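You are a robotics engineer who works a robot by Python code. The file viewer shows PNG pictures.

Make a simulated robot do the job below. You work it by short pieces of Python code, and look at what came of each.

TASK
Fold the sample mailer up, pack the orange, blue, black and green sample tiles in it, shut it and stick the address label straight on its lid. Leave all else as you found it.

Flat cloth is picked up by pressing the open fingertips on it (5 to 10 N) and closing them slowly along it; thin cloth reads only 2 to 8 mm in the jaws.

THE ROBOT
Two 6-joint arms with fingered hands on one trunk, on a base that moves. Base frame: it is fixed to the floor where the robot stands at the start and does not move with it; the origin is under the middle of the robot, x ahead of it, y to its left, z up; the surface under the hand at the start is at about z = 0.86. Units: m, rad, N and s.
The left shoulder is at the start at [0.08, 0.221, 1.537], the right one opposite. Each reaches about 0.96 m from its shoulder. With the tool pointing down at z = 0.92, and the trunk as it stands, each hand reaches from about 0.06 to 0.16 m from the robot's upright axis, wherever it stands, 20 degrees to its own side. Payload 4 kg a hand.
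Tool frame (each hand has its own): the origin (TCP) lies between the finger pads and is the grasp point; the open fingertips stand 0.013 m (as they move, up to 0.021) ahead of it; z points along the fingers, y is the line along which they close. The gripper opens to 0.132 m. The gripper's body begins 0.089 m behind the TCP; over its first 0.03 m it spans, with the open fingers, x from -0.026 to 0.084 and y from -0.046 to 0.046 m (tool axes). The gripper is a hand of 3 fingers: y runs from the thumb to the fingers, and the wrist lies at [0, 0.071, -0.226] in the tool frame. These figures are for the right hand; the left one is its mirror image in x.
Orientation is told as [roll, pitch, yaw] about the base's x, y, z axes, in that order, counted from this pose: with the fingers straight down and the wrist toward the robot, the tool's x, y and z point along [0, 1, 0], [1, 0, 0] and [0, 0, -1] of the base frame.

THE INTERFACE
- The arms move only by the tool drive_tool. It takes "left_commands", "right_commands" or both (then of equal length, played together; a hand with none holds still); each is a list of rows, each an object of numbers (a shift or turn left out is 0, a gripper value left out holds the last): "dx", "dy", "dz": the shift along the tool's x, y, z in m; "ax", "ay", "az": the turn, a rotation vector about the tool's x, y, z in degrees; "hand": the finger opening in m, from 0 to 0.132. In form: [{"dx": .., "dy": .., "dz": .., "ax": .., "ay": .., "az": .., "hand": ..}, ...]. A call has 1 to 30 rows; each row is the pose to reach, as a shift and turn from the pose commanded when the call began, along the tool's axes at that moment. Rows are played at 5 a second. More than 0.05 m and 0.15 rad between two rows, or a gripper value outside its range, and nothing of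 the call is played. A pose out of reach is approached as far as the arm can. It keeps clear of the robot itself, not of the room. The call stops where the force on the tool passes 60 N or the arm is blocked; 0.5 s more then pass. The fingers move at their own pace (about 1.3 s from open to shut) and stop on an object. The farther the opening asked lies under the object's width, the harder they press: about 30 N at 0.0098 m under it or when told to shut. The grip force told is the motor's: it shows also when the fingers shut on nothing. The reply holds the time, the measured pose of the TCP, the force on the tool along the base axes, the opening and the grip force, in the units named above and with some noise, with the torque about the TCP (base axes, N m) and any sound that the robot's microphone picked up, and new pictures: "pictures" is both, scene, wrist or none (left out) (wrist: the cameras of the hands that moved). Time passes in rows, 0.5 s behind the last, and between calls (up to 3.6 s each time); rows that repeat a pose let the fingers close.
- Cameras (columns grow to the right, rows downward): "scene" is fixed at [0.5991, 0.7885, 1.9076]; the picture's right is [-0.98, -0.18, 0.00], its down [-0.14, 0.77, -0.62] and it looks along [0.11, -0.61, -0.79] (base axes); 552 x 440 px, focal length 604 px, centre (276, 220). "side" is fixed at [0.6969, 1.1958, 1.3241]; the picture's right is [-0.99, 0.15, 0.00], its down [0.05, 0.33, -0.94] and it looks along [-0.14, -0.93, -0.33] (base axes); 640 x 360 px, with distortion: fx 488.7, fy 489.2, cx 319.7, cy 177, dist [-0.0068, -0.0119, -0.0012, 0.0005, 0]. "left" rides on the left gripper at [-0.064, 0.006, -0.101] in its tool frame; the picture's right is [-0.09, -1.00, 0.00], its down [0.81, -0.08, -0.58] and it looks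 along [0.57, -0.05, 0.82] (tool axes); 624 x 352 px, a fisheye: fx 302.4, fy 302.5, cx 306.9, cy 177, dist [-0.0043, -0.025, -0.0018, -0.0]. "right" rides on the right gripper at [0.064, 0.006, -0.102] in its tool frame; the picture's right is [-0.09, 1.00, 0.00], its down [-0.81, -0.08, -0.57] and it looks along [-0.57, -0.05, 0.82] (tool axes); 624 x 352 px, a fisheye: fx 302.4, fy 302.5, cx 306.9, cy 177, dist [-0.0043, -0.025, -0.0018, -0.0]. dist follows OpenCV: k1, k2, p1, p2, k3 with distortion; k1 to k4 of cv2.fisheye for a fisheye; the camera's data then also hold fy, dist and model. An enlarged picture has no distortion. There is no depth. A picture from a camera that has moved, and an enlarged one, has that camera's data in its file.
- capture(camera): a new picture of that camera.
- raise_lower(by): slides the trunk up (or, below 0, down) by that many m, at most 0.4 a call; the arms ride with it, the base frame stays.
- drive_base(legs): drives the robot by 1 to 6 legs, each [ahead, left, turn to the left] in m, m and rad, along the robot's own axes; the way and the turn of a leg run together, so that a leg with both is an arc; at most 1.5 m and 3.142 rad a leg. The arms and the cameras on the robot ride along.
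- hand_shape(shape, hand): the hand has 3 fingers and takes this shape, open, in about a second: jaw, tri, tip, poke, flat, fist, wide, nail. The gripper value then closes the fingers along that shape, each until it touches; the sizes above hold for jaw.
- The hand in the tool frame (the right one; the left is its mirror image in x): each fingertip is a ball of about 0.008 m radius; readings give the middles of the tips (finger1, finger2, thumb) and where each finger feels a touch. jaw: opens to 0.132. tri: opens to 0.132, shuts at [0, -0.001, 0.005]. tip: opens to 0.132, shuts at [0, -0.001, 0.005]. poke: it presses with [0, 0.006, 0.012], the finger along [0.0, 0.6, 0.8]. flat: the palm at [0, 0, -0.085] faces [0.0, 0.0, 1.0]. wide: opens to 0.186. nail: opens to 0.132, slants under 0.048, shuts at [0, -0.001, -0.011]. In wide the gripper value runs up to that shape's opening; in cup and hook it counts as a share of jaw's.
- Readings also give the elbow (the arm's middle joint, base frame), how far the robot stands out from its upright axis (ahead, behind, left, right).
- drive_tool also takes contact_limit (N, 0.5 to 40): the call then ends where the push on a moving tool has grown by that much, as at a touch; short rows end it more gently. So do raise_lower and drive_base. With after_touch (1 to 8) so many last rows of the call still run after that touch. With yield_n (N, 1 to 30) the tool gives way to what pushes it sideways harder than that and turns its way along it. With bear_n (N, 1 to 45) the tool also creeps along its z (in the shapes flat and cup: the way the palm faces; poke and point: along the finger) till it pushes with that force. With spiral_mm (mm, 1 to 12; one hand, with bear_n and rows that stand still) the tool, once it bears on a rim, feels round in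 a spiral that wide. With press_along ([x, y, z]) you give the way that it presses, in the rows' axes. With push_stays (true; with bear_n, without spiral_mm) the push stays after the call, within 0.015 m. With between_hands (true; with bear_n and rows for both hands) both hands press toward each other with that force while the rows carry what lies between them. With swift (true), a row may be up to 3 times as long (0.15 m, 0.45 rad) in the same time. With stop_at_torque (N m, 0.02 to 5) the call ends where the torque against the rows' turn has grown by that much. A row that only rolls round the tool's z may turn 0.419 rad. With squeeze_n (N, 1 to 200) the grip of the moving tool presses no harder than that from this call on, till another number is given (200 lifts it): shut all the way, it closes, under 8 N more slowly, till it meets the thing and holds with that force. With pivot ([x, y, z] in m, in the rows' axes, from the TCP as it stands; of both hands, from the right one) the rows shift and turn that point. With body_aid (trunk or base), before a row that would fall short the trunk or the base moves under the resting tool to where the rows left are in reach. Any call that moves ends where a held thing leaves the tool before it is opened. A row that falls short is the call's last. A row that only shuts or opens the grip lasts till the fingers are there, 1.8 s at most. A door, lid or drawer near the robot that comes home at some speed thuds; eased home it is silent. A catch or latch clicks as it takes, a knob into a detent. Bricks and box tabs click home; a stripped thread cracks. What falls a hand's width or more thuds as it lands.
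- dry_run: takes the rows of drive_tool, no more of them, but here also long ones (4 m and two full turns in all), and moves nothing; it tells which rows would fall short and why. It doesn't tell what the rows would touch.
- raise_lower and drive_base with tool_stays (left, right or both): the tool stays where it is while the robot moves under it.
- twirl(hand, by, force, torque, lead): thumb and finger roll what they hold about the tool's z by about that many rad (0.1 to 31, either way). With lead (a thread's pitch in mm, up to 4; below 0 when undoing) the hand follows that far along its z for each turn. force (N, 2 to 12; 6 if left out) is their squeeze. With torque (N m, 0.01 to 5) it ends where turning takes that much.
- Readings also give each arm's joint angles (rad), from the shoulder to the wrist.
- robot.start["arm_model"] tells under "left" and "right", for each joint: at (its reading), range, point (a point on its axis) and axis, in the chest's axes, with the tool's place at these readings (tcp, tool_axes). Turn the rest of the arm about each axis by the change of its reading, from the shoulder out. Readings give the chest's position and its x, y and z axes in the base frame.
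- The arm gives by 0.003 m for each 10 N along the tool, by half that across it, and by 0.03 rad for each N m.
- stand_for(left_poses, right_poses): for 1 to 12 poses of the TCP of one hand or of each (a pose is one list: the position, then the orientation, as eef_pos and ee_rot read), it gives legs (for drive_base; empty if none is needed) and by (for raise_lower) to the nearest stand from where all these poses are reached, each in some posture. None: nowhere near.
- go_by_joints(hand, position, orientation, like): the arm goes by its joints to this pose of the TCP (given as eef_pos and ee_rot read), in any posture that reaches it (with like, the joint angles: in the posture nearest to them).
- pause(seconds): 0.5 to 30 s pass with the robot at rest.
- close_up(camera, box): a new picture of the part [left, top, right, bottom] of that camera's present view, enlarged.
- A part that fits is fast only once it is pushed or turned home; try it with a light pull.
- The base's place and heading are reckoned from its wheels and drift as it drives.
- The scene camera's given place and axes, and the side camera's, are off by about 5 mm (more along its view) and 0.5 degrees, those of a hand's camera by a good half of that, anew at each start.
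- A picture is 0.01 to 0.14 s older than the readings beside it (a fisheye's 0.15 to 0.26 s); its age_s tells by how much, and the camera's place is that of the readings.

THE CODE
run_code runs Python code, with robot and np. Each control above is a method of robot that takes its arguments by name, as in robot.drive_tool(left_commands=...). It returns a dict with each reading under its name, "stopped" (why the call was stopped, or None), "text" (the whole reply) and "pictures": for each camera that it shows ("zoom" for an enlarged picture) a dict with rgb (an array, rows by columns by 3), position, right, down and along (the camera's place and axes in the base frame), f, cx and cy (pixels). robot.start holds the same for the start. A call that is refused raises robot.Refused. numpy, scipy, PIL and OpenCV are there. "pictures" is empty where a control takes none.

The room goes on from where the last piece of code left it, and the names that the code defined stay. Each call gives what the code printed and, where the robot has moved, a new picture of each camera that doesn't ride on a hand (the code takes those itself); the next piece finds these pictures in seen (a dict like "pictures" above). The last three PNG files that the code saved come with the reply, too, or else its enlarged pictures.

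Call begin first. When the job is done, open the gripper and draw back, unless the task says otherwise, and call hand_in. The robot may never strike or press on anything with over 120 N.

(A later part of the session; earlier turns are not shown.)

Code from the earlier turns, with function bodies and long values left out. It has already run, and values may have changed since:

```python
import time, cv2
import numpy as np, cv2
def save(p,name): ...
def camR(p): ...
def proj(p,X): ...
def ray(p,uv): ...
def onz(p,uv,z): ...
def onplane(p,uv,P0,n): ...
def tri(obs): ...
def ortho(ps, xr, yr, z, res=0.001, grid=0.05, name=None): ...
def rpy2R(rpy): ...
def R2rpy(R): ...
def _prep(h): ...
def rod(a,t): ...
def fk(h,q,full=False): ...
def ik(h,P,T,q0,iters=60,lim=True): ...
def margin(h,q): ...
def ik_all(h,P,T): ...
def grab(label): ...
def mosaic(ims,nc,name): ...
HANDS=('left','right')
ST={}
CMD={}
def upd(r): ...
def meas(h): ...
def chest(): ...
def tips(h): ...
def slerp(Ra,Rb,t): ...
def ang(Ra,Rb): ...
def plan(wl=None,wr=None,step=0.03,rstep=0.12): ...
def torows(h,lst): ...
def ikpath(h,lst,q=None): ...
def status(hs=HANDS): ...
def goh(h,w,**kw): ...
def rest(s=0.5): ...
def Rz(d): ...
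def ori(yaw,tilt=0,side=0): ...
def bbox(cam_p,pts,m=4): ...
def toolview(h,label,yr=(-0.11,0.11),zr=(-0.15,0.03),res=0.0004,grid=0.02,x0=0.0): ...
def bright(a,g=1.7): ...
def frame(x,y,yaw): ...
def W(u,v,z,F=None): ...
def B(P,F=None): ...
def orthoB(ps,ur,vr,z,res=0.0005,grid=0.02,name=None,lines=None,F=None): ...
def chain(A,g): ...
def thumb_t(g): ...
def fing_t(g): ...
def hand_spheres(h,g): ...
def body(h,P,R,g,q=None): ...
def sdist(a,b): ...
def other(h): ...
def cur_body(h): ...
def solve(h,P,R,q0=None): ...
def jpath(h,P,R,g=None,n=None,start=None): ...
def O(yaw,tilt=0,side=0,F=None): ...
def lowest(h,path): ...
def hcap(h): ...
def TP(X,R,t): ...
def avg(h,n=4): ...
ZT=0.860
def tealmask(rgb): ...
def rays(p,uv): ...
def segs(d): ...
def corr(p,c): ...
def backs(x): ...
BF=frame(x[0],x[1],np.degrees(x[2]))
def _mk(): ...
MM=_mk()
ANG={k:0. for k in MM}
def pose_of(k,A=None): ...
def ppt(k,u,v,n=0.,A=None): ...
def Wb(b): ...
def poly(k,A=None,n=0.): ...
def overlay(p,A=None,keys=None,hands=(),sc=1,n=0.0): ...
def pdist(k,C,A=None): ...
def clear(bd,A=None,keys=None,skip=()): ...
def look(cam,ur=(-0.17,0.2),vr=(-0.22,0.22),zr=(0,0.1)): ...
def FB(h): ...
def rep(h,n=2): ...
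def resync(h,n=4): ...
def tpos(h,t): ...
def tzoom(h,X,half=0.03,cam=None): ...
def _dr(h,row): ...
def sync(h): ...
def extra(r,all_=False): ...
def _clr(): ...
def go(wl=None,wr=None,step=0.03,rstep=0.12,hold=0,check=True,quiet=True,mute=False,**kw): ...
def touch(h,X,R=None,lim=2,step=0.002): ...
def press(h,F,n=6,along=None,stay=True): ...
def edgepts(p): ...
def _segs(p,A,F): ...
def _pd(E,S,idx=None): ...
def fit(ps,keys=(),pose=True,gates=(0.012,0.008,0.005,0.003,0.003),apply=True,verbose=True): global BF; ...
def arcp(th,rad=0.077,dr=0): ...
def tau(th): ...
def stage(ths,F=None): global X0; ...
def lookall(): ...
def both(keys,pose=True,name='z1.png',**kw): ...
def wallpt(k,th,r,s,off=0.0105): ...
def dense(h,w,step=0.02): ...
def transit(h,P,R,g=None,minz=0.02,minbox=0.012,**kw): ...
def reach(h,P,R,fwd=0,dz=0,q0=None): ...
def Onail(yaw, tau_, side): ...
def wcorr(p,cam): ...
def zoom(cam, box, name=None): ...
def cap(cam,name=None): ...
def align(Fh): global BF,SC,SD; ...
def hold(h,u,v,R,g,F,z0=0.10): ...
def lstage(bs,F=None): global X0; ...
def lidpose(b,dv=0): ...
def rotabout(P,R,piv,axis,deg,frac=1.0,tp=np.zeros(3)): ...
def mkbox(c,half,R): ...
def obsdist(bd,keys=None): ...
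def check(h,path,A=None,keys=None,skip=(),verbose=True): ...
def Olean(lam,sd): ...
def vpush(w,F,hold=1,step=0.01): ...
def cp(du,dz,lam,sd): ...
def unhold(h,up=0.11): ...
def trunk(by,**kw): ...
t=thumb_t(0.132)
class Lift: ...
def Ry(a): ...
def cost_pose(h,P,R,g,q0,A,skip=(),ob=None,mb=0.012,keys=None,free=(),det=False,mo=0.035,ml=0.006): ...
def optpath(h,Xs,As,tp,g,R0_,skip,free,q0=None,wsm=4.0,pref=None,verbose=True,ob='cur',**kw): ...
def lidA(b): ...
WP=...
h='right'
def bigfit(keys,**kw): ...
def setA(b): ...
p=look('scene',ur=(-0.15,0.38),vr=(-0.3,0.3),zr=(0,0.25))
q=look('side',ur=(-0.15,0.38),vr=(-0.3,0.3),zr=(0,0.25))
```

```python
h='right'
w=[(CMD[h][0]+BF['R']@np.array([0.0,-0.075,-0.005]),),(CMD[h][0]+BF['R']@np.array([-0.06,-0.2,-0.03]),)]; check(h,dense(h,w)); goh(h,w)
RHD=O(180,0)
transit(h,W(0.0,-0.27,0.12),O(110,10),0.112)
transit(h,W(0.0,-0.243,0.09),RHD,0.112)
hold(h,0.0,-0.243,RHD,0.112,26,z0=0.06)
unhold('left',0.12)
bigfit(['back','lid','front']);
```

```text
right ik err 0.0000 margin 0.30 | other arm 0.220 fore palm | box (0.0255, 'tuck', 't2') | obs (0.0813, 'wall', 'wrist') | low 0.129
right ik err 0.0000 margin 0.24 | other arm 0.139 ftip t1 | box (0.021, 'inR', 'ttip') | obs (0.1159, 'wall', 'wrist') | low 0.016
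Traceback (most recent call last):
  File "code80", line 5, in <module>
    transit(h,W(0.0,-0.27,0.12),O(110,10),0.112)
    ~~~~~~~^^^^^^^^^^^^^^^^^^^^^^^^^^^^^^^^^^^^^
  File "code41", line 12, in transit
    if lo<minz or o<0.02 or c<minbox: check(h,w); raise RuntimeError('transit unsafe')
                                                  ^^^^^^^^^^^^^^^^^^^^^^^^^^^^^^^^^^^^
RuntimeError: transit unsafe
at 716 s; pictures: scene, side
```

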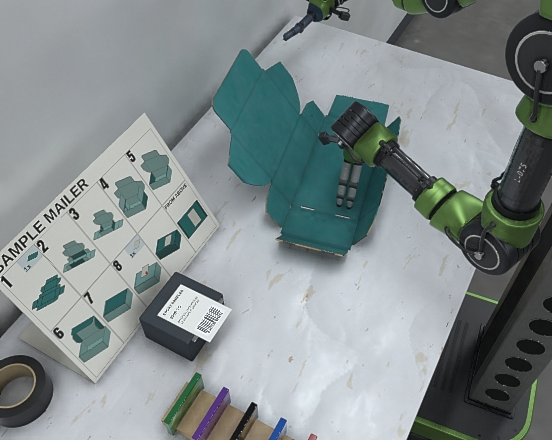

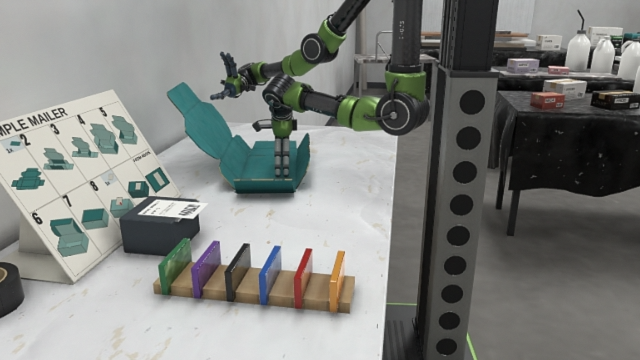

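```python
lib9=r'''
HELD={'left':None,'right':None}     # (centres in tool frame, radii) of what a hand carries
def bodyq(h,q,g):
    C,A=chest(); p,t=fk(h,q); P=A@p+C; R=A@t; bd=body(h,P,R,g,q)
    if HELD[h] is not None:
        c,r=HELD[h]; bd=(np.r_[bd[0],P+c@R.T],np.r_[bd[1],r],np.r_[bd[2],['held']*len(r)])
    return bd
def slack(h,q,g,ob):
    bd=bodyq(h,q,g); Cc,Rr,N=bd; C,A=chest(); X=(Cc-C)@A
    trunk_=(np.linalg.norm(np.maximum(np.abs(X[:,:2]-[-0.1,0])-[0.07,0.07],0),axis=1)-Rr).min()
    near=np.linalg.norm(Cc-W(0.05,0,0.1),axis=1)<0.48
    c=min((pdist(k,Cc[near])-Rr[near]).min() for k in MM) if near.any() else 1
    return np.array([(Cc[:,2]-Rr).min()-ZT,c,obsdist(bd)[0],sdist(bd,ob)[0],trunk_,margin(h,q)])
NEED=np.array([0.035,0.028,0.035,0.05,0.03,0.04])
def route(h,P,R,g=None,seed=0,tries=400):
    C,A=chest(); P0,R0_,g0=CMD[h]; g=g0 if g is None else g; ob=cur_body(other(h))
    qa,e=ik(h,A.T@(P0-C),A.T@R0_,ST[h+'_joint angles']); qb=solve(h,np.array(P),R,qa)
    if qb is None: raise RuntimeError(h+' target not reachable')
    gm=(g0+g)/2; sa=slack(h,qa,g0,ob); sb=slack(h,qb,g,ob)
    if (sb[:4]<0.004).any(): raise RuntimeError('target in collision %s'%np.round(sb,3))
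    def gq(q):
        da,db=np.linalg.norm(q-qa),np.linalg.norm(q-qb); return g0+(g-g0)*da/(da+db+1e-9),da,db
    def ok(q):
        gg,da,db=gq(q); need=np.minimum(NEED,np.minimum(sa-0.003+np.maximum(da-0.1,0)*0.05,sb-0.003+np.maximum(db-0.1,0)*0.05))
        return (slack(h,q,round(gg/0.004)*0.004,ob)>=need).all()
    def line(a,b):
        n=max(2,int(np.abs(b-a).max()/0.04)+1); order=sorted(range(1,n),key=lambda i:-(i&-i))
        return all(ok(a+(b-a)*i/n) for i in order)
    path=None; rng=np.random.default_rng(seed)
    if line(qa,qb): path=[qa,qb]
    else:
        best=None; SA=[]; SB=[]
        for i in range(tries):
            s=rng.uniform(0.1,0.9); q=qa+(qb-qa)*s+rng.normal(0,1,7)*np.array([1,1,0,1,1.2,1,1.5])*rng.choice([0.1,0.2,0.35])
            L=np.linalg.norm(q-qa)+np.linalg.norm(q-qb)
            if (best and L>best[0]) or not ok(q): continue
            la,lb=line(qa,q),line(q,qb)
            if la and lb: best=(L,[qa,q,qb])
            elif la: SA.append(q)
            elif lb: SB.append(q)
            if best and i>60: break
        if best: path=best[1]
        else:
            prs=sorted(((np.linalg.norm(a-qa)+np.linalg.norm(a-b)+np.linalg.norm(b-qb),i,j) for i,a in enumerate(SA) for j,b in enumerate(SB)))
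            for L,i,j in prs[:300]:
                if line(SA[i],SB[j]): path=[qa,SA[i],SB[j],qb]; break
    if path is None: raise RuntimeError('no route; start %s goal %s'%(np.round(sa,3),np.round(sb,3)))
    Q=[]
    for a,b in zip(path[:-1],path[1:]):
        n=max(2,int(np.abs(b-a).max()/0.08)+1); Q+=[a+(b-a)*k/n for k in range(1,n+1)]
    out=[]
    for q in Q:
        p,t=fk(h,q); out.append((A@p+C,A@t,gq(q)[0]))
    out[-1]=(np.array(P,float),R,g); return out
def transit(h,P,R,g=None,**kw):
    for seed in range(3):
        w=route(h,P,R,g,seed)
        try: return goh(h,w,step=0.045,rstep=0.14,**kw)
        except RuntimeError as e:
            if seed==2: raise
            print('   retry:',str(e)[:200])
'''
open('lib9.py','w').write(lib9); exec(lib9)
t0=time.time(); h='right'
transit(h,W(0.0,-0.243,0.06),RHD,0.112); print(time.time()-t0)
hold(h,0.0,-0.243,RHD,0.112,26,z0=0.05)
unhold('left',0.12)
bigfit(['back','lid','front']);
```

```text
30.91440510749817
right tcp [   2.  -241.9   14.6] f1 [ -63.2 -253.9   11.3] f2 [ -62.9 -229.5   11.2] th [  67.4 -242.4    9.6] F [ 0.3  0.3 25.7] [[0.0118, 0.0703, 0.0134], [-0.0111, 0.0696, 0.0131], [0.0, -0.0664, 0.0099]]
fit: shift [0.1 0.3] dyaw -0.03 {'back': 52.1, 'lid': 0.0, 'front': 60.3} n [(532, 649), (404, 621)] rms 1.00
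at 742 s; pictures: scene, side, z1.png
```

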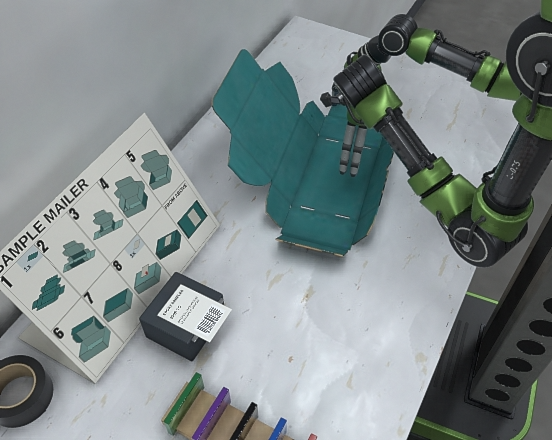

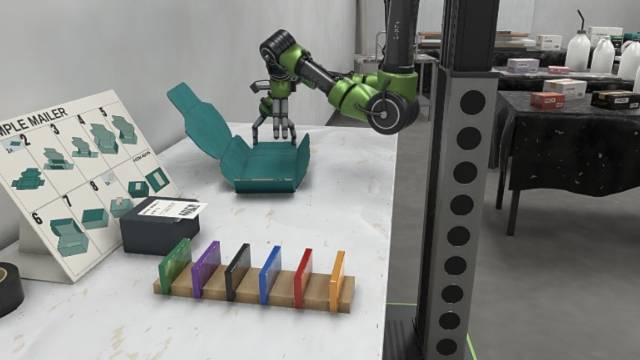

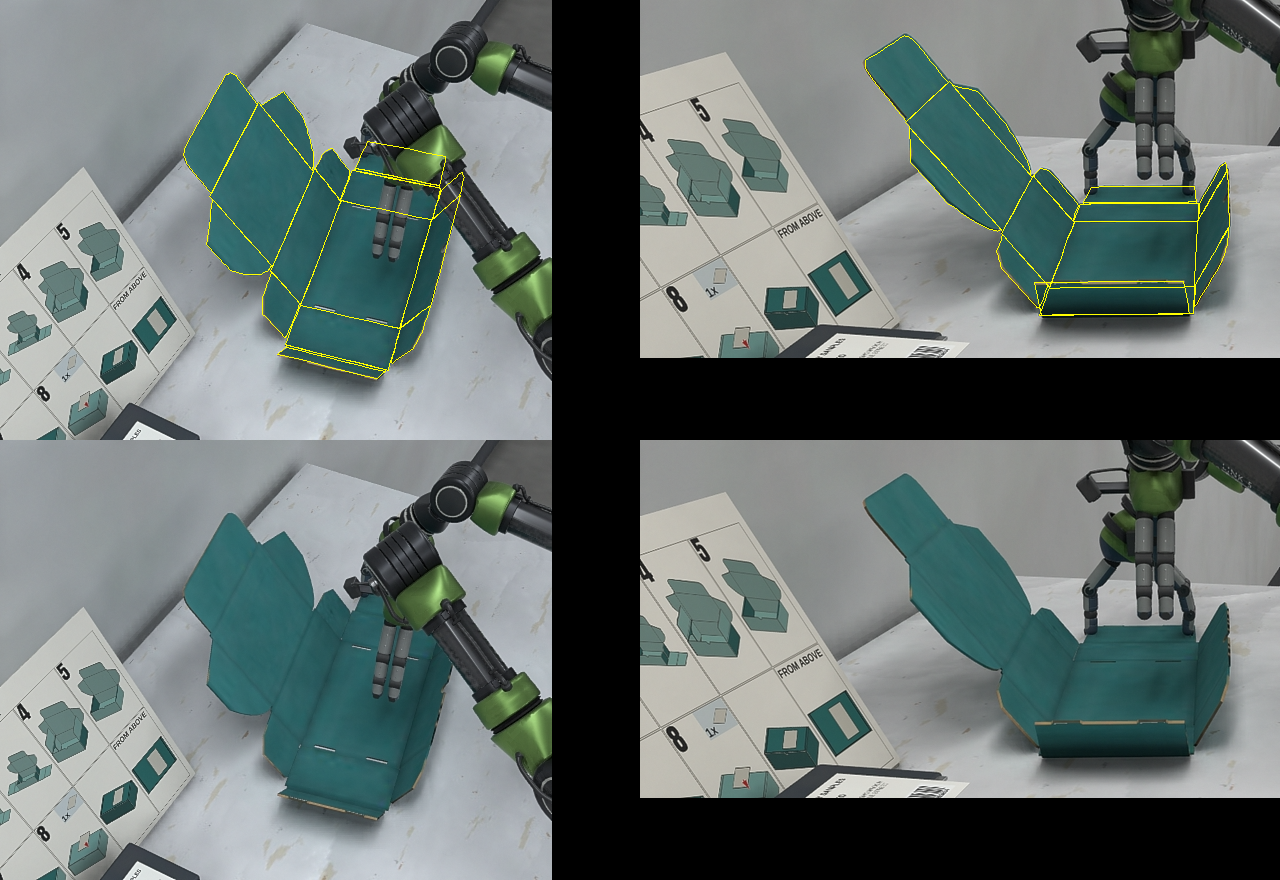

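```python
h='left'; Mv=np.diag([1,-1,1.])
def mirror(R): return BF['R']@Mv@(BF['R'].T@R)@np.diag([-1,1,1.])
def lidA(b):
    A=dict(ANG); f=np.clip((b-52)/33,0,1); A['back']=b; A['lid']=12*f; A['tuck']=2+1.5*f; return A
bs=[52,60,68,76,84,92,100,108,114,120,126]
Xs=[Wb(ppt('tuck',0.335,0.076,-0.014,lidA(b))) for b in bs]
Vv=BF['R'][:,1]
WL=optpath('left',Xs,[lidA(b) for b in bs],t,0.132,mirror(WP[6][1]),('ttip','t2','t1'),('tuck','lid'),q0=solve('left',TP(Xs[0],mirror(WP[6][1]),t),mirror(WP[6][1])),pref=lambda i,R:rod(-Vv,np.radians(4))@R)
print(clear(cur_body('right'),lidA(128),keys=['back','lid','tuck','dustR','beR'])[0])
```

```text
0 [0.246 0.076 0.197] turn 4 z [ 0.2  -0.89  0.41] (0.0, 0.68, (0.0014, 'tuck', 't1', -0.0001), np.float64(0.161), (0.0731, 'board', 'palm'), 0.332)
1 [0.209 0.076 0.224] turn 4 z [ 0.17 -0.89  0.42] (0.0, 0.67, (0.0001, 'tuck', 't1', -0.0014), np.float64(0.182), (0.1161, 'board', 'palm'), 0.329)
2 [0.168 0.076 0.244] turn 5 z [ 0.09 -0.9   0.43] (0.0, 0.6, (0.0007, 'tuck', 't1', -0.0008), np.float64(0.177), (0.1519, 'board', 'palm'), 0.325)
3 [0.125 0.076 0.256] turn 5 z [ 0.01 -0.9   0.43] (0.0, 0.53, (0.0012, 'tuck', 't1', -0.0003), np.float64(0.173), (0.1624, 'disp', 'wrist'), 0.3)
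4 [0.079 0.076 0.26 ] turn 5 z [-0.07 -0.91  0.41] (0.0, 0.46, (0.0021, 'tuck', 't1', 0.0006), np.float64(0.172), (0.1732, 'disp', 'wrist'), 0.278)
5 [0.042 0.076 0.258] turn 5 z [-0.09 -0.9   0.42] (0.0, 0.47, (0.001, 'tuck', 't1', -0.0005), np.float64(0.174), (0.1836, 'disp', 'wrist'), 0.263)
6 [0.007 0.076 0.25 ] turn 7 z [-0.13 -0.9   0.41] (0.0, 0.46, (0.0005, 'tuck', 't1', -0.001), np.float64(0.18), (0.191, 'disp', 'wrist'), 0.251)
7 [-0.027  0.076  0.238] turn 6 z [-0.18 -0.88  0.43] (0.0, 0.42, (-0.0001, 'tuck', 't1', -0.0016), np.float64(0.149), (0.1905, 'disp', 'wrist'), 0.244)
8 [-0.051  0.076  0.226] turn 4 z [-0.23 -0.89  0.4 ] (0.0, 0.37, (0.0004, 'tuck', 't1', -0.0011), np.float64(0.136), (0.1963, 'disp', 'wrist'), 0.242)
9 [-0.074  0.076  0.211] turn 4 z [-0.28 -0.89  0.37] (0.0, 0.31, (0.0012, 'tuck', 't1', -0.0003), np.float64(0.123), (0.2015, 'disp', 'wrist'), 0.241)
10 [-0.095  0.076  0.194] turn 4 z [-0.32 -0.89  0.33] (0.0, 0.25, (0.0017, 'tuck', 't1', 0.0002), np.float64(0.107), (0.2066, 'disp', 'wrist'), 0.244)
(0.0366, 'dustR', 'palm')
at 742 s; pictures: none, as the robot has not moved
```

```python
h='left'; nb=BF['R']@pose_of('tuck')[0][:,2]
P0,R0l,_=WL[0]
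transit(h,P0+Vv*0.075-nb*0.012,R0l,0.132)
w=[(P0-nb*0.012,R0l)]; check(h,dense(h,w)); goh(h,w,step=0.01)
r=goh(h,WL[:10],step=0.008,hold=3,contact_limit=6); rep(h,1); ANG.update(lidA(120)); bigfit(['back','lid','tuck'],name='z2.png')
r=goh(h,WL[8:1:-1],step=0.012,hold=2); rep(h,1); ANG.update(back=85,lid=1,tuck=2); bigfit(['back','lid','tuck']);
```

```text
left ik err 0.0000 margin 0.59 | other arm 0.333 upper upper | box (0.0125, 'tuck', 't1') | obs (0.0563, 'board', 't1') | low 0.154
Traceback (most recent call last):
  File "code83", line 6, in <module>
    r=goh(h,WL[:10],step=0.008,hold=3,contact_limit=6); rep(h,1); ANG.update(lidA(120)); bigfit(['back','lid','tuck'],name='z2.png')
RuntimeError: dry run: left hand would fall short: row 17, 18, 19, 20, 21, 22, 23, 24, 25 (row 17: the arm would meet the robot's body; short by 0.01 m and 0.017 rad; the last pose is in reach with the trunk moved by 0.1 m; with body_aid the robot looks for a place from which the rows are in reach)
left fingertips at the last pose, as now bent (base frame): [[0.451, -0.025, 1.126], [0.463, -0.023, 1.146], [0.569, -0.1, 1.071]]
at 766 s; pictures: scene, side
```

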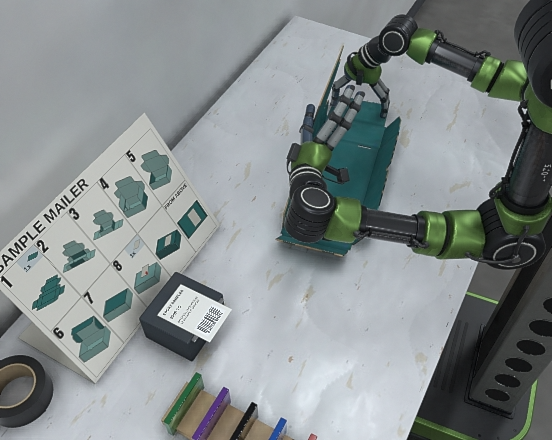

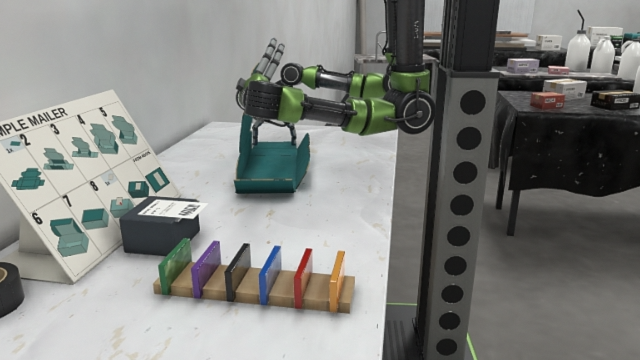

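```python
h='left'; print(B(tpos(h,t)))
goh(h,WL[3::-1],step=0.012); goh(h,[(P0-nb*0.008,R0l)])
unhold('right',0.03)
trunk(0.10,tool_stays='both'); status()
bigfit(['back','lid','tuck'])
hold('right',0.0,-0.243,O(180),0.112,26,z0=0.035)
Xs=[Wb(ppt('tuck',0.335,0.076,-0.014,lidA(b))) for b in bs]
WL=optpath('left',Xs,[lidA(b) for b in bs],t,0.132,R0l,('ttip','t2','t1'),('tuck','lid'),pref=lambda i,R:rod(-Vv,np.radians(3))@R)
print(robot.dry_run(left_commands=torows('left',WL))['text'])
```

```text
[0.0544 0.076  0.2585]
[] None [-0.813, 0.027]
  left P [ 0.8671 -0.1098  1.115 ] err mm [ 1.1 -0.3 -0.8] rot err 0.003 F [0.2, 0.3, 0.1] gap 0.1321 grip 0.1 {}
  right P [ 0.6042 -0.4259  0.8917] err mm [ 0.5 -0.5 -1. ] rot err 0.003 F [-0.8, 0.2, 0.7] gap 0.1141 grip 0.1 {}
fit: shift [-0.1  0.6] dyaw 0.03 {'back': 60.5, 'lid': -18.7, 'tuck': -325.9} n [(321, 698), (240, 552)] rms 1.21
right tcp [   0.9 -242.2   13.7] f1 [ -63.8 -254.6   10.6] f2 [ -64.3 -229.8    9.2] th [  66.8 -242.2    8.6] F [-3.5 -0.1 27.3] [[0.0106, 0.0696, 0.0137], [-0.0119, 0.0701, 0.0109], [0.0004, -0.0659, 0.0109]]
0 [0.246 0.076 0.197] turn 3 z [ 0.17 -0.9   0.41] (0.0, 0.76, (0.002, 'tuck', 't1', 0.0005), np.float64(0.16), (0.071, 'board', 'palm'), 0.335)
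1 [0.209 0.076 0.224] turn 3 z [ 0.14 -0.9   0.42] (0.0, 0.72, (0.0009, 'tuck', 't1', -0.0006), np.float64(0.184), (0.1132, 'board', 'palm'), 0.33)
2 [0.168 0.076 0.244] turn 4 z [ 0.1  -0.9   0.43] (0.0, 0.69, (0.0, 'tuck', 't1', -0.0015), np.float64(0.201), (0.1551, 'board', 'palm'), 0.325)
3 [0.125 0.076 0.256] turn 5 z [ 0.02 -0.9   0.44] (0.0, 0.6, (0.0008, 'tuck', 't1', -0.0007), np.float64(0.205), (0.1606, 'disp', 'wrist'), 0.3)
4 [0.079 0.076 0.26 ] turn 3 z [-0.   -0.9   0.44] (0.0, 0.58, (-0.0003, 'tuck', 't1', -0.0018), np.float64(0.203), (0.177, 'disp', 'wrist'), 0.278)
5 [0.042 0.076 0.258] turn 4 z [-0.07 -0.9   0.42] (0.0, 0.51, (0.0005, 'tuck', 't1', -0.001), np.float64(0.2), (0.1857, 'disp', 'wrist'), 0.263)
6 [0.007 0.076 0.25 ] turn 4 z [-0.13 -0.91  0.4 ] (0.0, 0.44, (0.0014, 'tuck', 't1', -0.0001), np.float64(0.194), (0.1934, 'disp', 'wrist'), 0.252)
7 [-0.027  0.076  0.238] turn 4 z [-0.19 -0.91  0.37] (0.0, 0.38, (0.0024, 'tuck', 't1', 0.0009), np.float64(0.185), (0.2007, 'disp', 'wrist'), 0.244)
8 [-0.051  0.076  0.226] turn 3 z [-0.23 -0.91  0.34] (0.0, 0.34, (0.0029, 'tuck', 't1', 0.0014), np.float64(0.171), (0.2046, 'disp', 'wrist'), 0.242)
9 [-0.074  0.076  0.211] turn 5 z [-0.23 -0.9   0.37] (0.0, 0.29, (0.0012, 'tuck', 't1', -0.0003), np.float64(0.142), (0.2086, 'disp', 'wrist'), 0.242)
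10 [-0.095  0.076  0.194] turn 2 z [-0.25 -0.91  0.34] (0.0, 0.25, (0.0017, 'tuck', 't1', 0.0002), np.float64(0.133), (0.2154, 'disp', 'wrist'), 0.244)
every row is in reach
left fingertips at the last pose, as now bent (base frame): [[0.441, -0.024, 1.13], [0.457, -0.025, 1.148], [0.548, -0.097, 1.054]]
at 782 s; pictures: scene, side, z1.png
```

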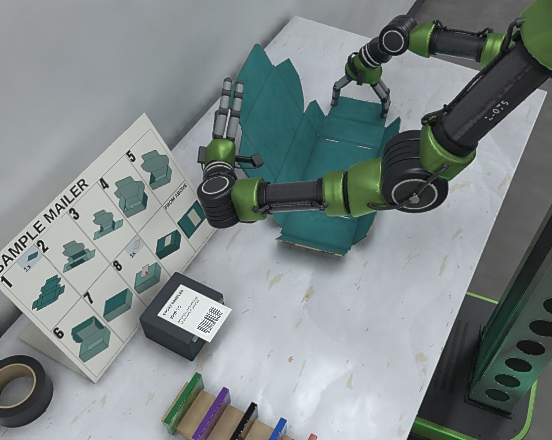

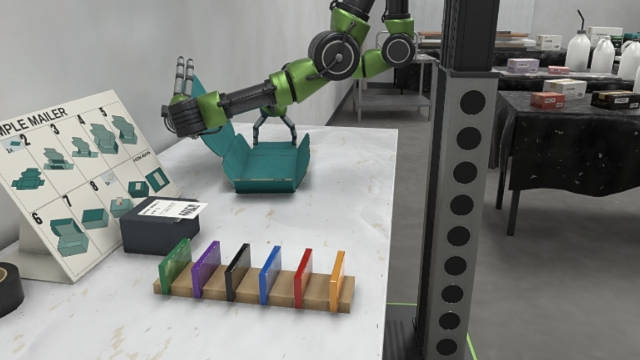

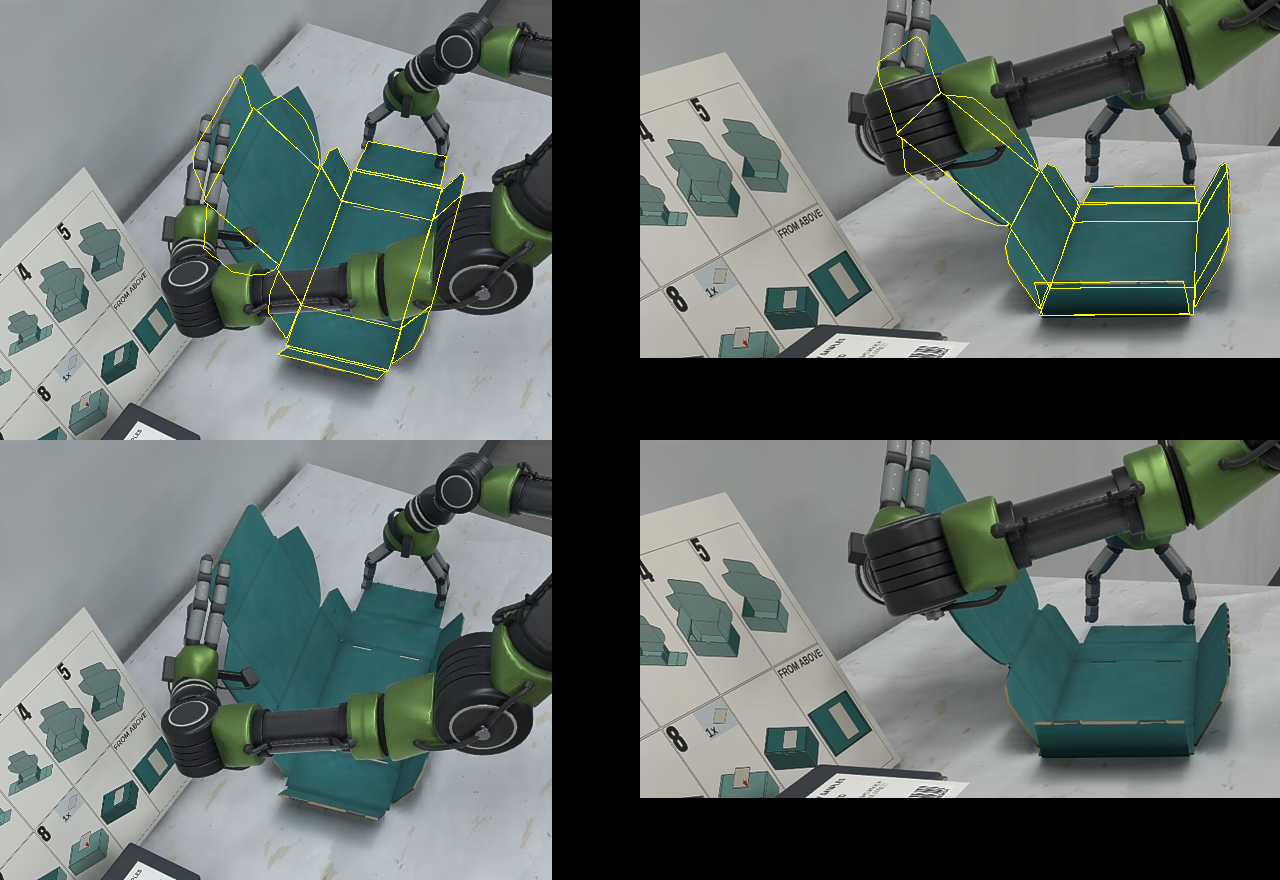

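```python
ANG.update(back=60,lid=0,tuck=2)
r=goh(h,WL[:10],step=0.008,hold=3,contact_limit=6); rep(h,1); ANG.update(lidA(120)); bigfit(['back','lid'],name='z2.png')
r=goh(h,WL[8:1:-1],step=0.012,hold=2); rep(h,1); ANG.update(back=85,lid=1,tuck=2); bigfit(['back','lid']);
```

```text
left tcp [-127.5  110.3  249.8] f1 [-190.6  134.2  283. ] f2 [-175.8  137.3  302.1] th [-74.2  75.3 210.5] F [ 0.6 -0.1  0.1] [None, None, [-0.0088, -0.064, -0.0242]]
fit: shift [-0.4 -0. ] dyaw 0.21 {'back': 126.2, 'lid': 3.6} n [(271, 504), (398, 720)] rms 1.06
left tcp [130.7 102.6 300.2] f1 [ 82.2 118.2 355.6] f2 [102.4 125.2 367.2] th [171.4  74.4 242.1] F [-0.4 -0.  -0. ] 
fit: shift [0.2 0.7] dyaw -0.29 {'back': 90.0, 'lid': -2.1} n [(288, 741), (310, 684)] rms 1.14
at 806 s; pictures: scene, side, z2.png, z1.png
```

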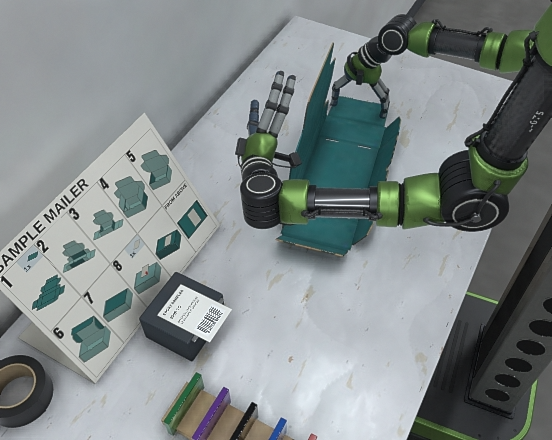

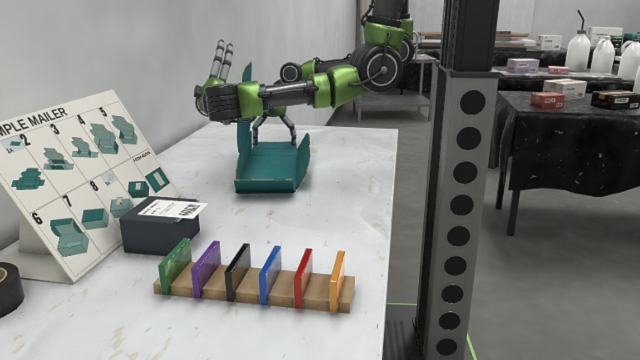

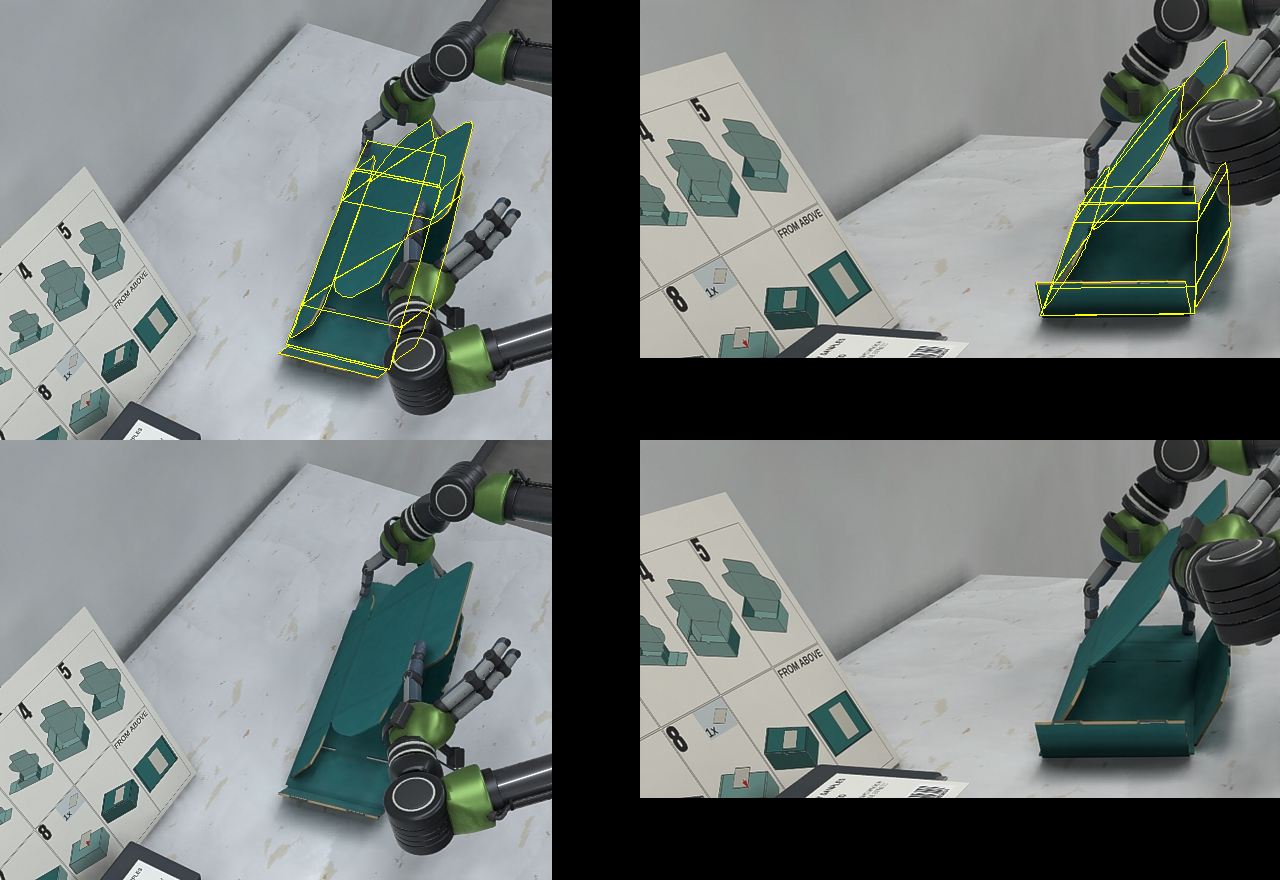

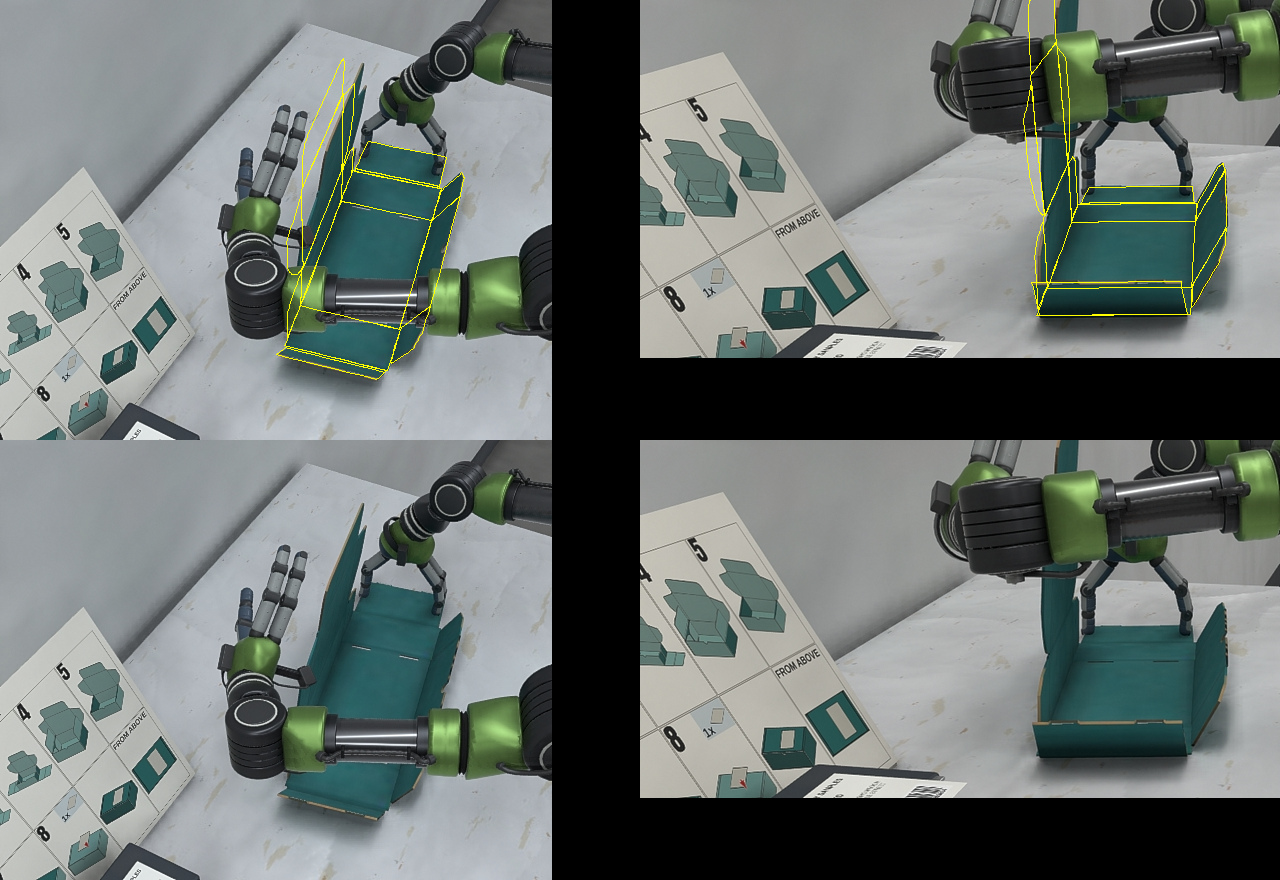

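```python
ANG.update(back=91,lid=2,tuck=2); h='left'
w=[(CMD[h][0]+Vv*0.10,)]; check(h,dense(h,w)); goh(h,w)
transit(h,W(-0.20,0.40,0.14),O(150,0),0.132)
def views(**kw): return [look('scene',**kw),look('side',**kw)]
BIG=dict(ur=(-0.15,0.15),vr=(-0.3,0.3),zr=(0,0.3))
p,q=views(**BIG)
fit([p,q],['back','lid','tuck','front','inL'],gates=(0.012,0.008,0.005,0.003,0.002))
mosaic([overlay(p,sc=1.5),overlay(q,sc=1.5)],2,'z1.png')
q2=look('side',ur=(-0.13,0.12),vr=(0.1,0.2),zr=(0,0.1)); mosaic([overlay(q2),q2['rgb']],2,'z2.png')
```

```text
left ik err 0.0000 margin 0.46 | other arm 0.327 upper upper | box (0.0231, 'dustL', 'cam') | obs (0.1275, 'disp', 'wrist') | low 0.201
fit: shift [-0.6 -1.2] dyaw -0.05 {'back': 92.2, 'lid': 1.9, 'tuck': 3.9, 'front': 61.1, 'inL': 21.1} n [(472, 731), (405, 747)] rms 0.79
at 821 s; pictures: scene, side, z1.png, z2.png
```

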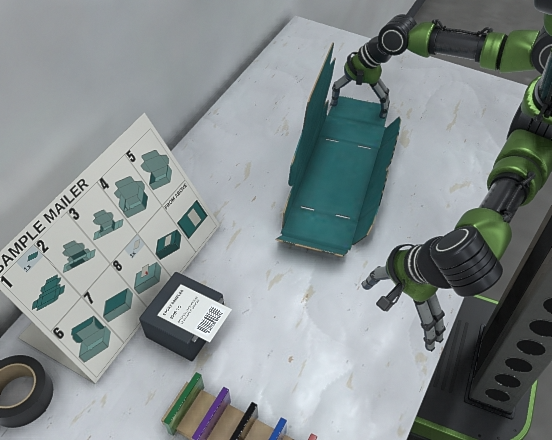

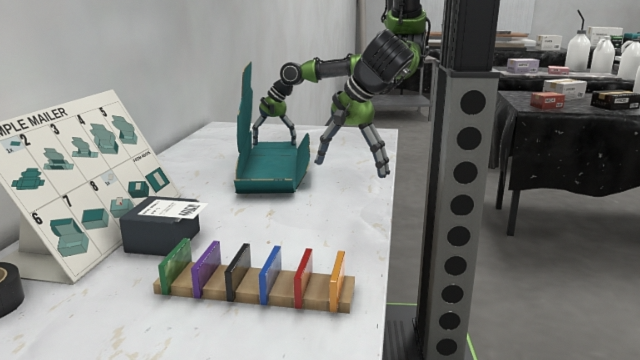

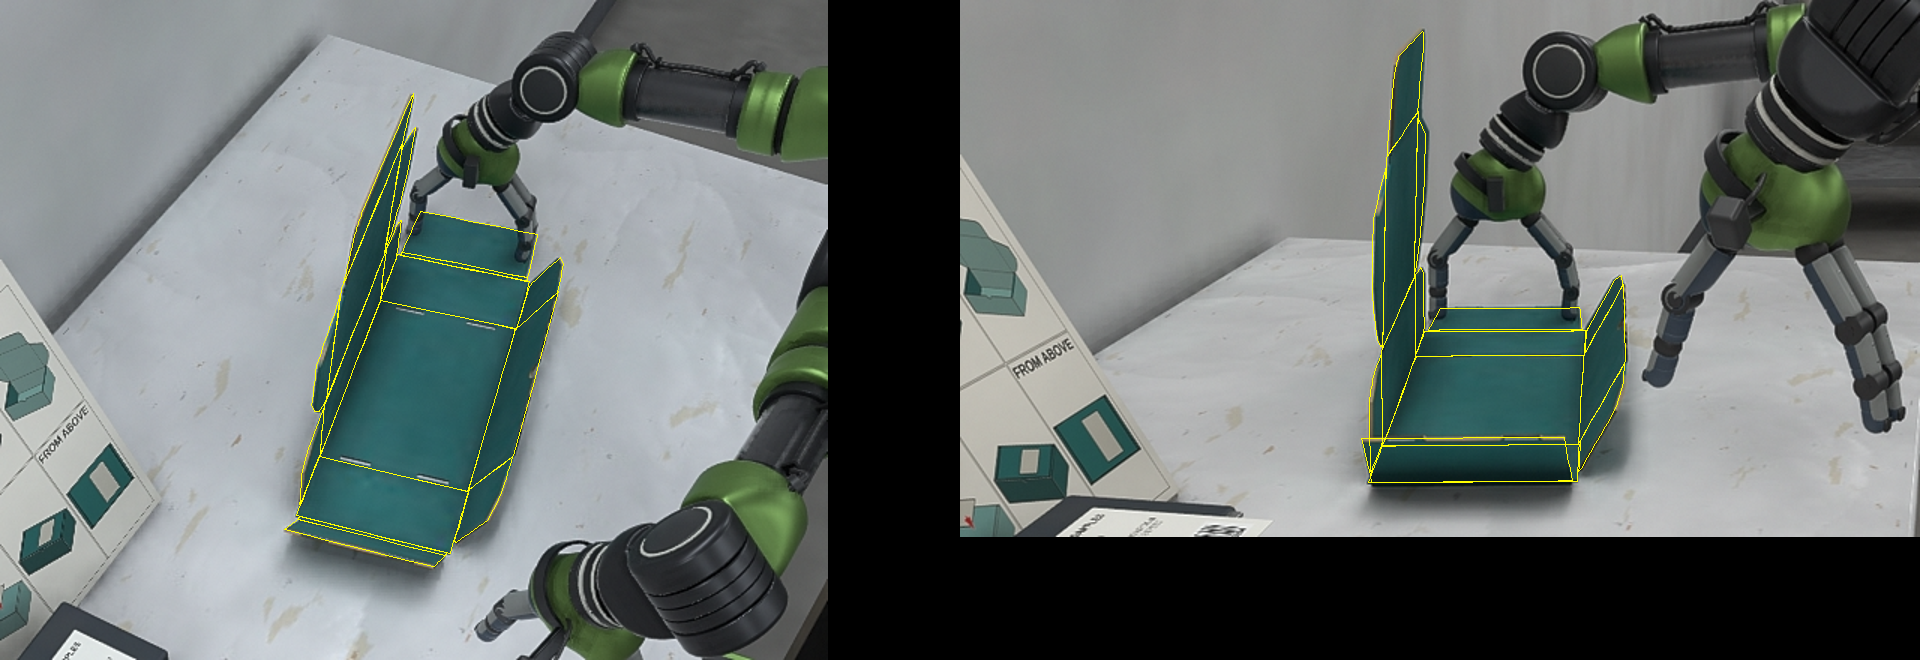

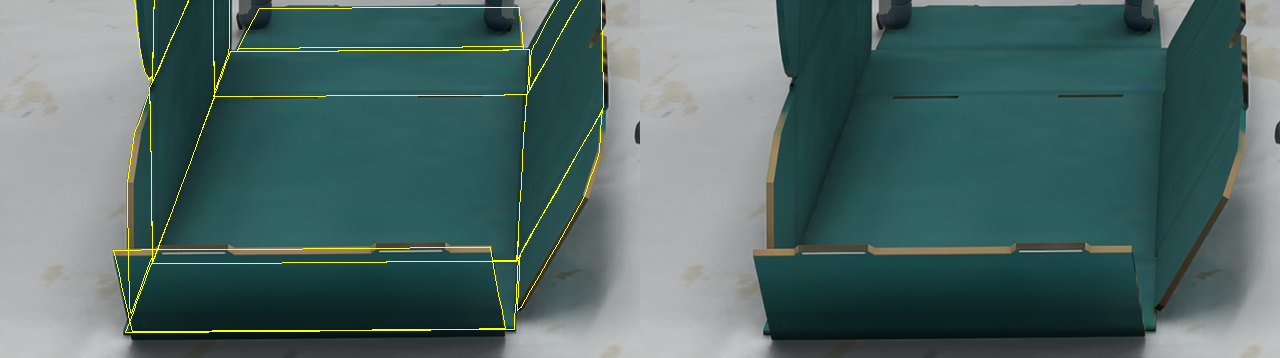

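```python
unhold('right',0.07)
goh('right',[(CMD['right'][0]+BF['R']@np.array([0,-0.08,0.04]),)])
fit(views(**BIG),['back','lid','tuck','front','inL'],gates=(0.008,0.005,0.003,0.002))
def drive(legs):
    r=upd(robot.drive_base(legs=legs)); print(extra(r),r['stopped'],r['robot x, y, heading']); rest(1)
    for h in HANDS: CMD[h]=meas(h)+(CMD[h][2],); sync(h)
drive([[-0.11,0,0]])
trunk(-0.02)
Fs=[]; ims=[]
for h,P,R in (('right',W(-0.13,-0.12,0.17),O(0,45,20)),('left',W(-0.13,0.12,0.17),O(0,45,-20))):
    try:
        transit(h,P,R,0.132,hold=1)
    except RuntimeError as e: print(e); continue
    p=hcap(h); A_,F_=fit([p],apply=False,gates=(0.008,0.005,0.003,0.002)); Fs.append(F_); ims.append(overlay(p))
    goh(h,[(P+BF['R']@np.array([-0.02,0.2 if h=='left' else -0.2,0]),)])
mosaic(ims,2,'z1.png')
```

```text
fit: shift [0.5 1.1] dyaw 0.04 {'back': 92.9, 'lid': 1.1, 'tuck': 4.1, 'front': 60.6, 'inL': 21.9} n [(321, 516), (288, 508)] rms 0.79
[] None [0.1194, -0.0714, -0.211]
[] None [-0.79, 0.05]
fit: shift [ 1.7 -2.9] dyaw -0.10 {} n [(365, 503)] rms 0.69
Traceback (most recent call last):
  File "code87", line 16, in <module>
    goh(h,[(P+BF['R']@np.array([-0.02,0.2 if h=='left' else -0.2,0]),)])
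    ~~~^^^^^^^^^^^^^^^^^^^^^^^^^^^^^^^^^^^^^^^^^^^^^^^^^^^^^^^^^^^^^^^^^
RuntimeError: right path not reachable: err 0.0111, last q [ 0.7  -0.21  0.    2.08  0.34 -2.01 -0.65]
at 837 s; pictures: scene, side, 1645_zoom.png, 1646_zoom.png
```

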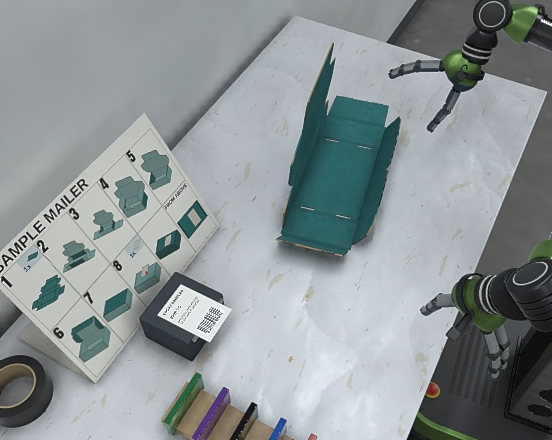

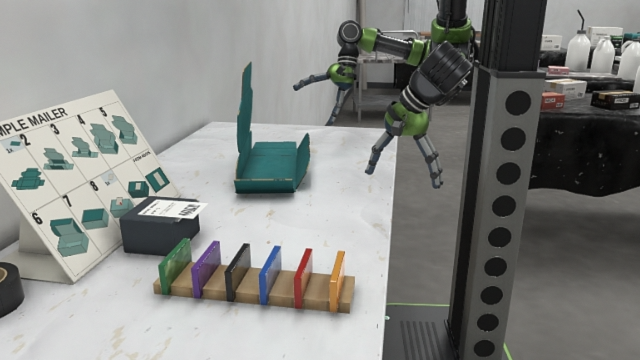

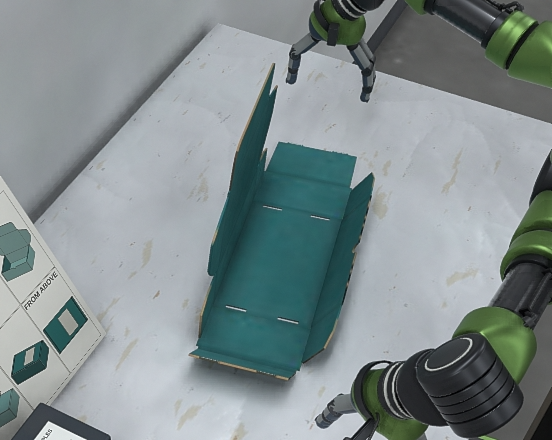

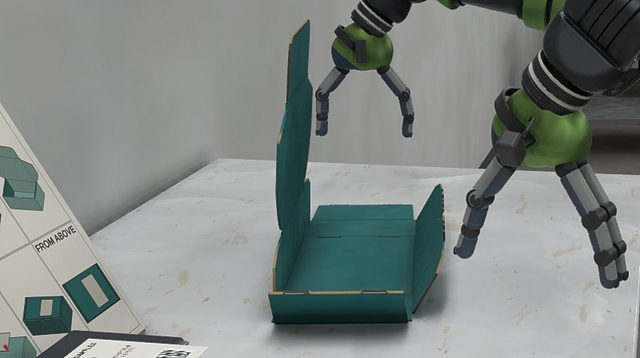

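```python
transit('right',W(0.0,-0.25,0.10),O(180),0.112)
p=hcap('right'); A_,F_=fit([p],apply=False,gates=(0.008,0.005,0.003,0.002)); ims.append(overlay(p))
transit('left',W(-0.13,0.12,0.17),O(0,45,-20),0.132,hold=1)
p=hcap('left'); A_,F_=fit([p],apply=False,gates=(0.008,0.005,0.003,0.002)); Fs.append(F_); ims.append(overlay(p))
transit('left',W(-0.03,0.10,0.17),O(90,0,-20),0.132,hold=1)
p=hcap('left'); A_,F_=fit([p],apply=False,gates=(0.008,0.005,0.003,0.002)); Fs.append(F_); ims.append(overlay(p))
def meanF(Fs): return frame(*np.mean([F['o'][:2] for F in Fs],0),np.mean([F['yaw'] for F in Fs]))
align(meanF(Fs))
hold('right',0.0,-0.243,O(180),0.112,26,z0=0.05)
mosaic(ims,2,'z1.png')
```

```text
fit: shift [ 1.7 -0.3] dyaw -0.19 {} n [(581, 803)] rms 1.00
fit: shift [ 2.1 -1.1] dyaw 0.50 {} n [(367, 593)] rms 0.83
fit: shift [ 0.1 -0.5] dyaw 0.08 {} n [(488, 609)] rms 0.79
right tcp [   1.7 -243.2   14.3] f1 [ -63.2 -255.2   10.7] f2 [ -63.1 -230.6    9.3] th [  67.6 -243.3    9.7] F [-4.4  0.  27. ] [[0.0102, 0.0704, 0.0114], [-0.0128, 0.0699, 0.0116], [-0.0005, -0.0667, 0.0105]]
at 865 s; pictures: scene, side, z1.png
```

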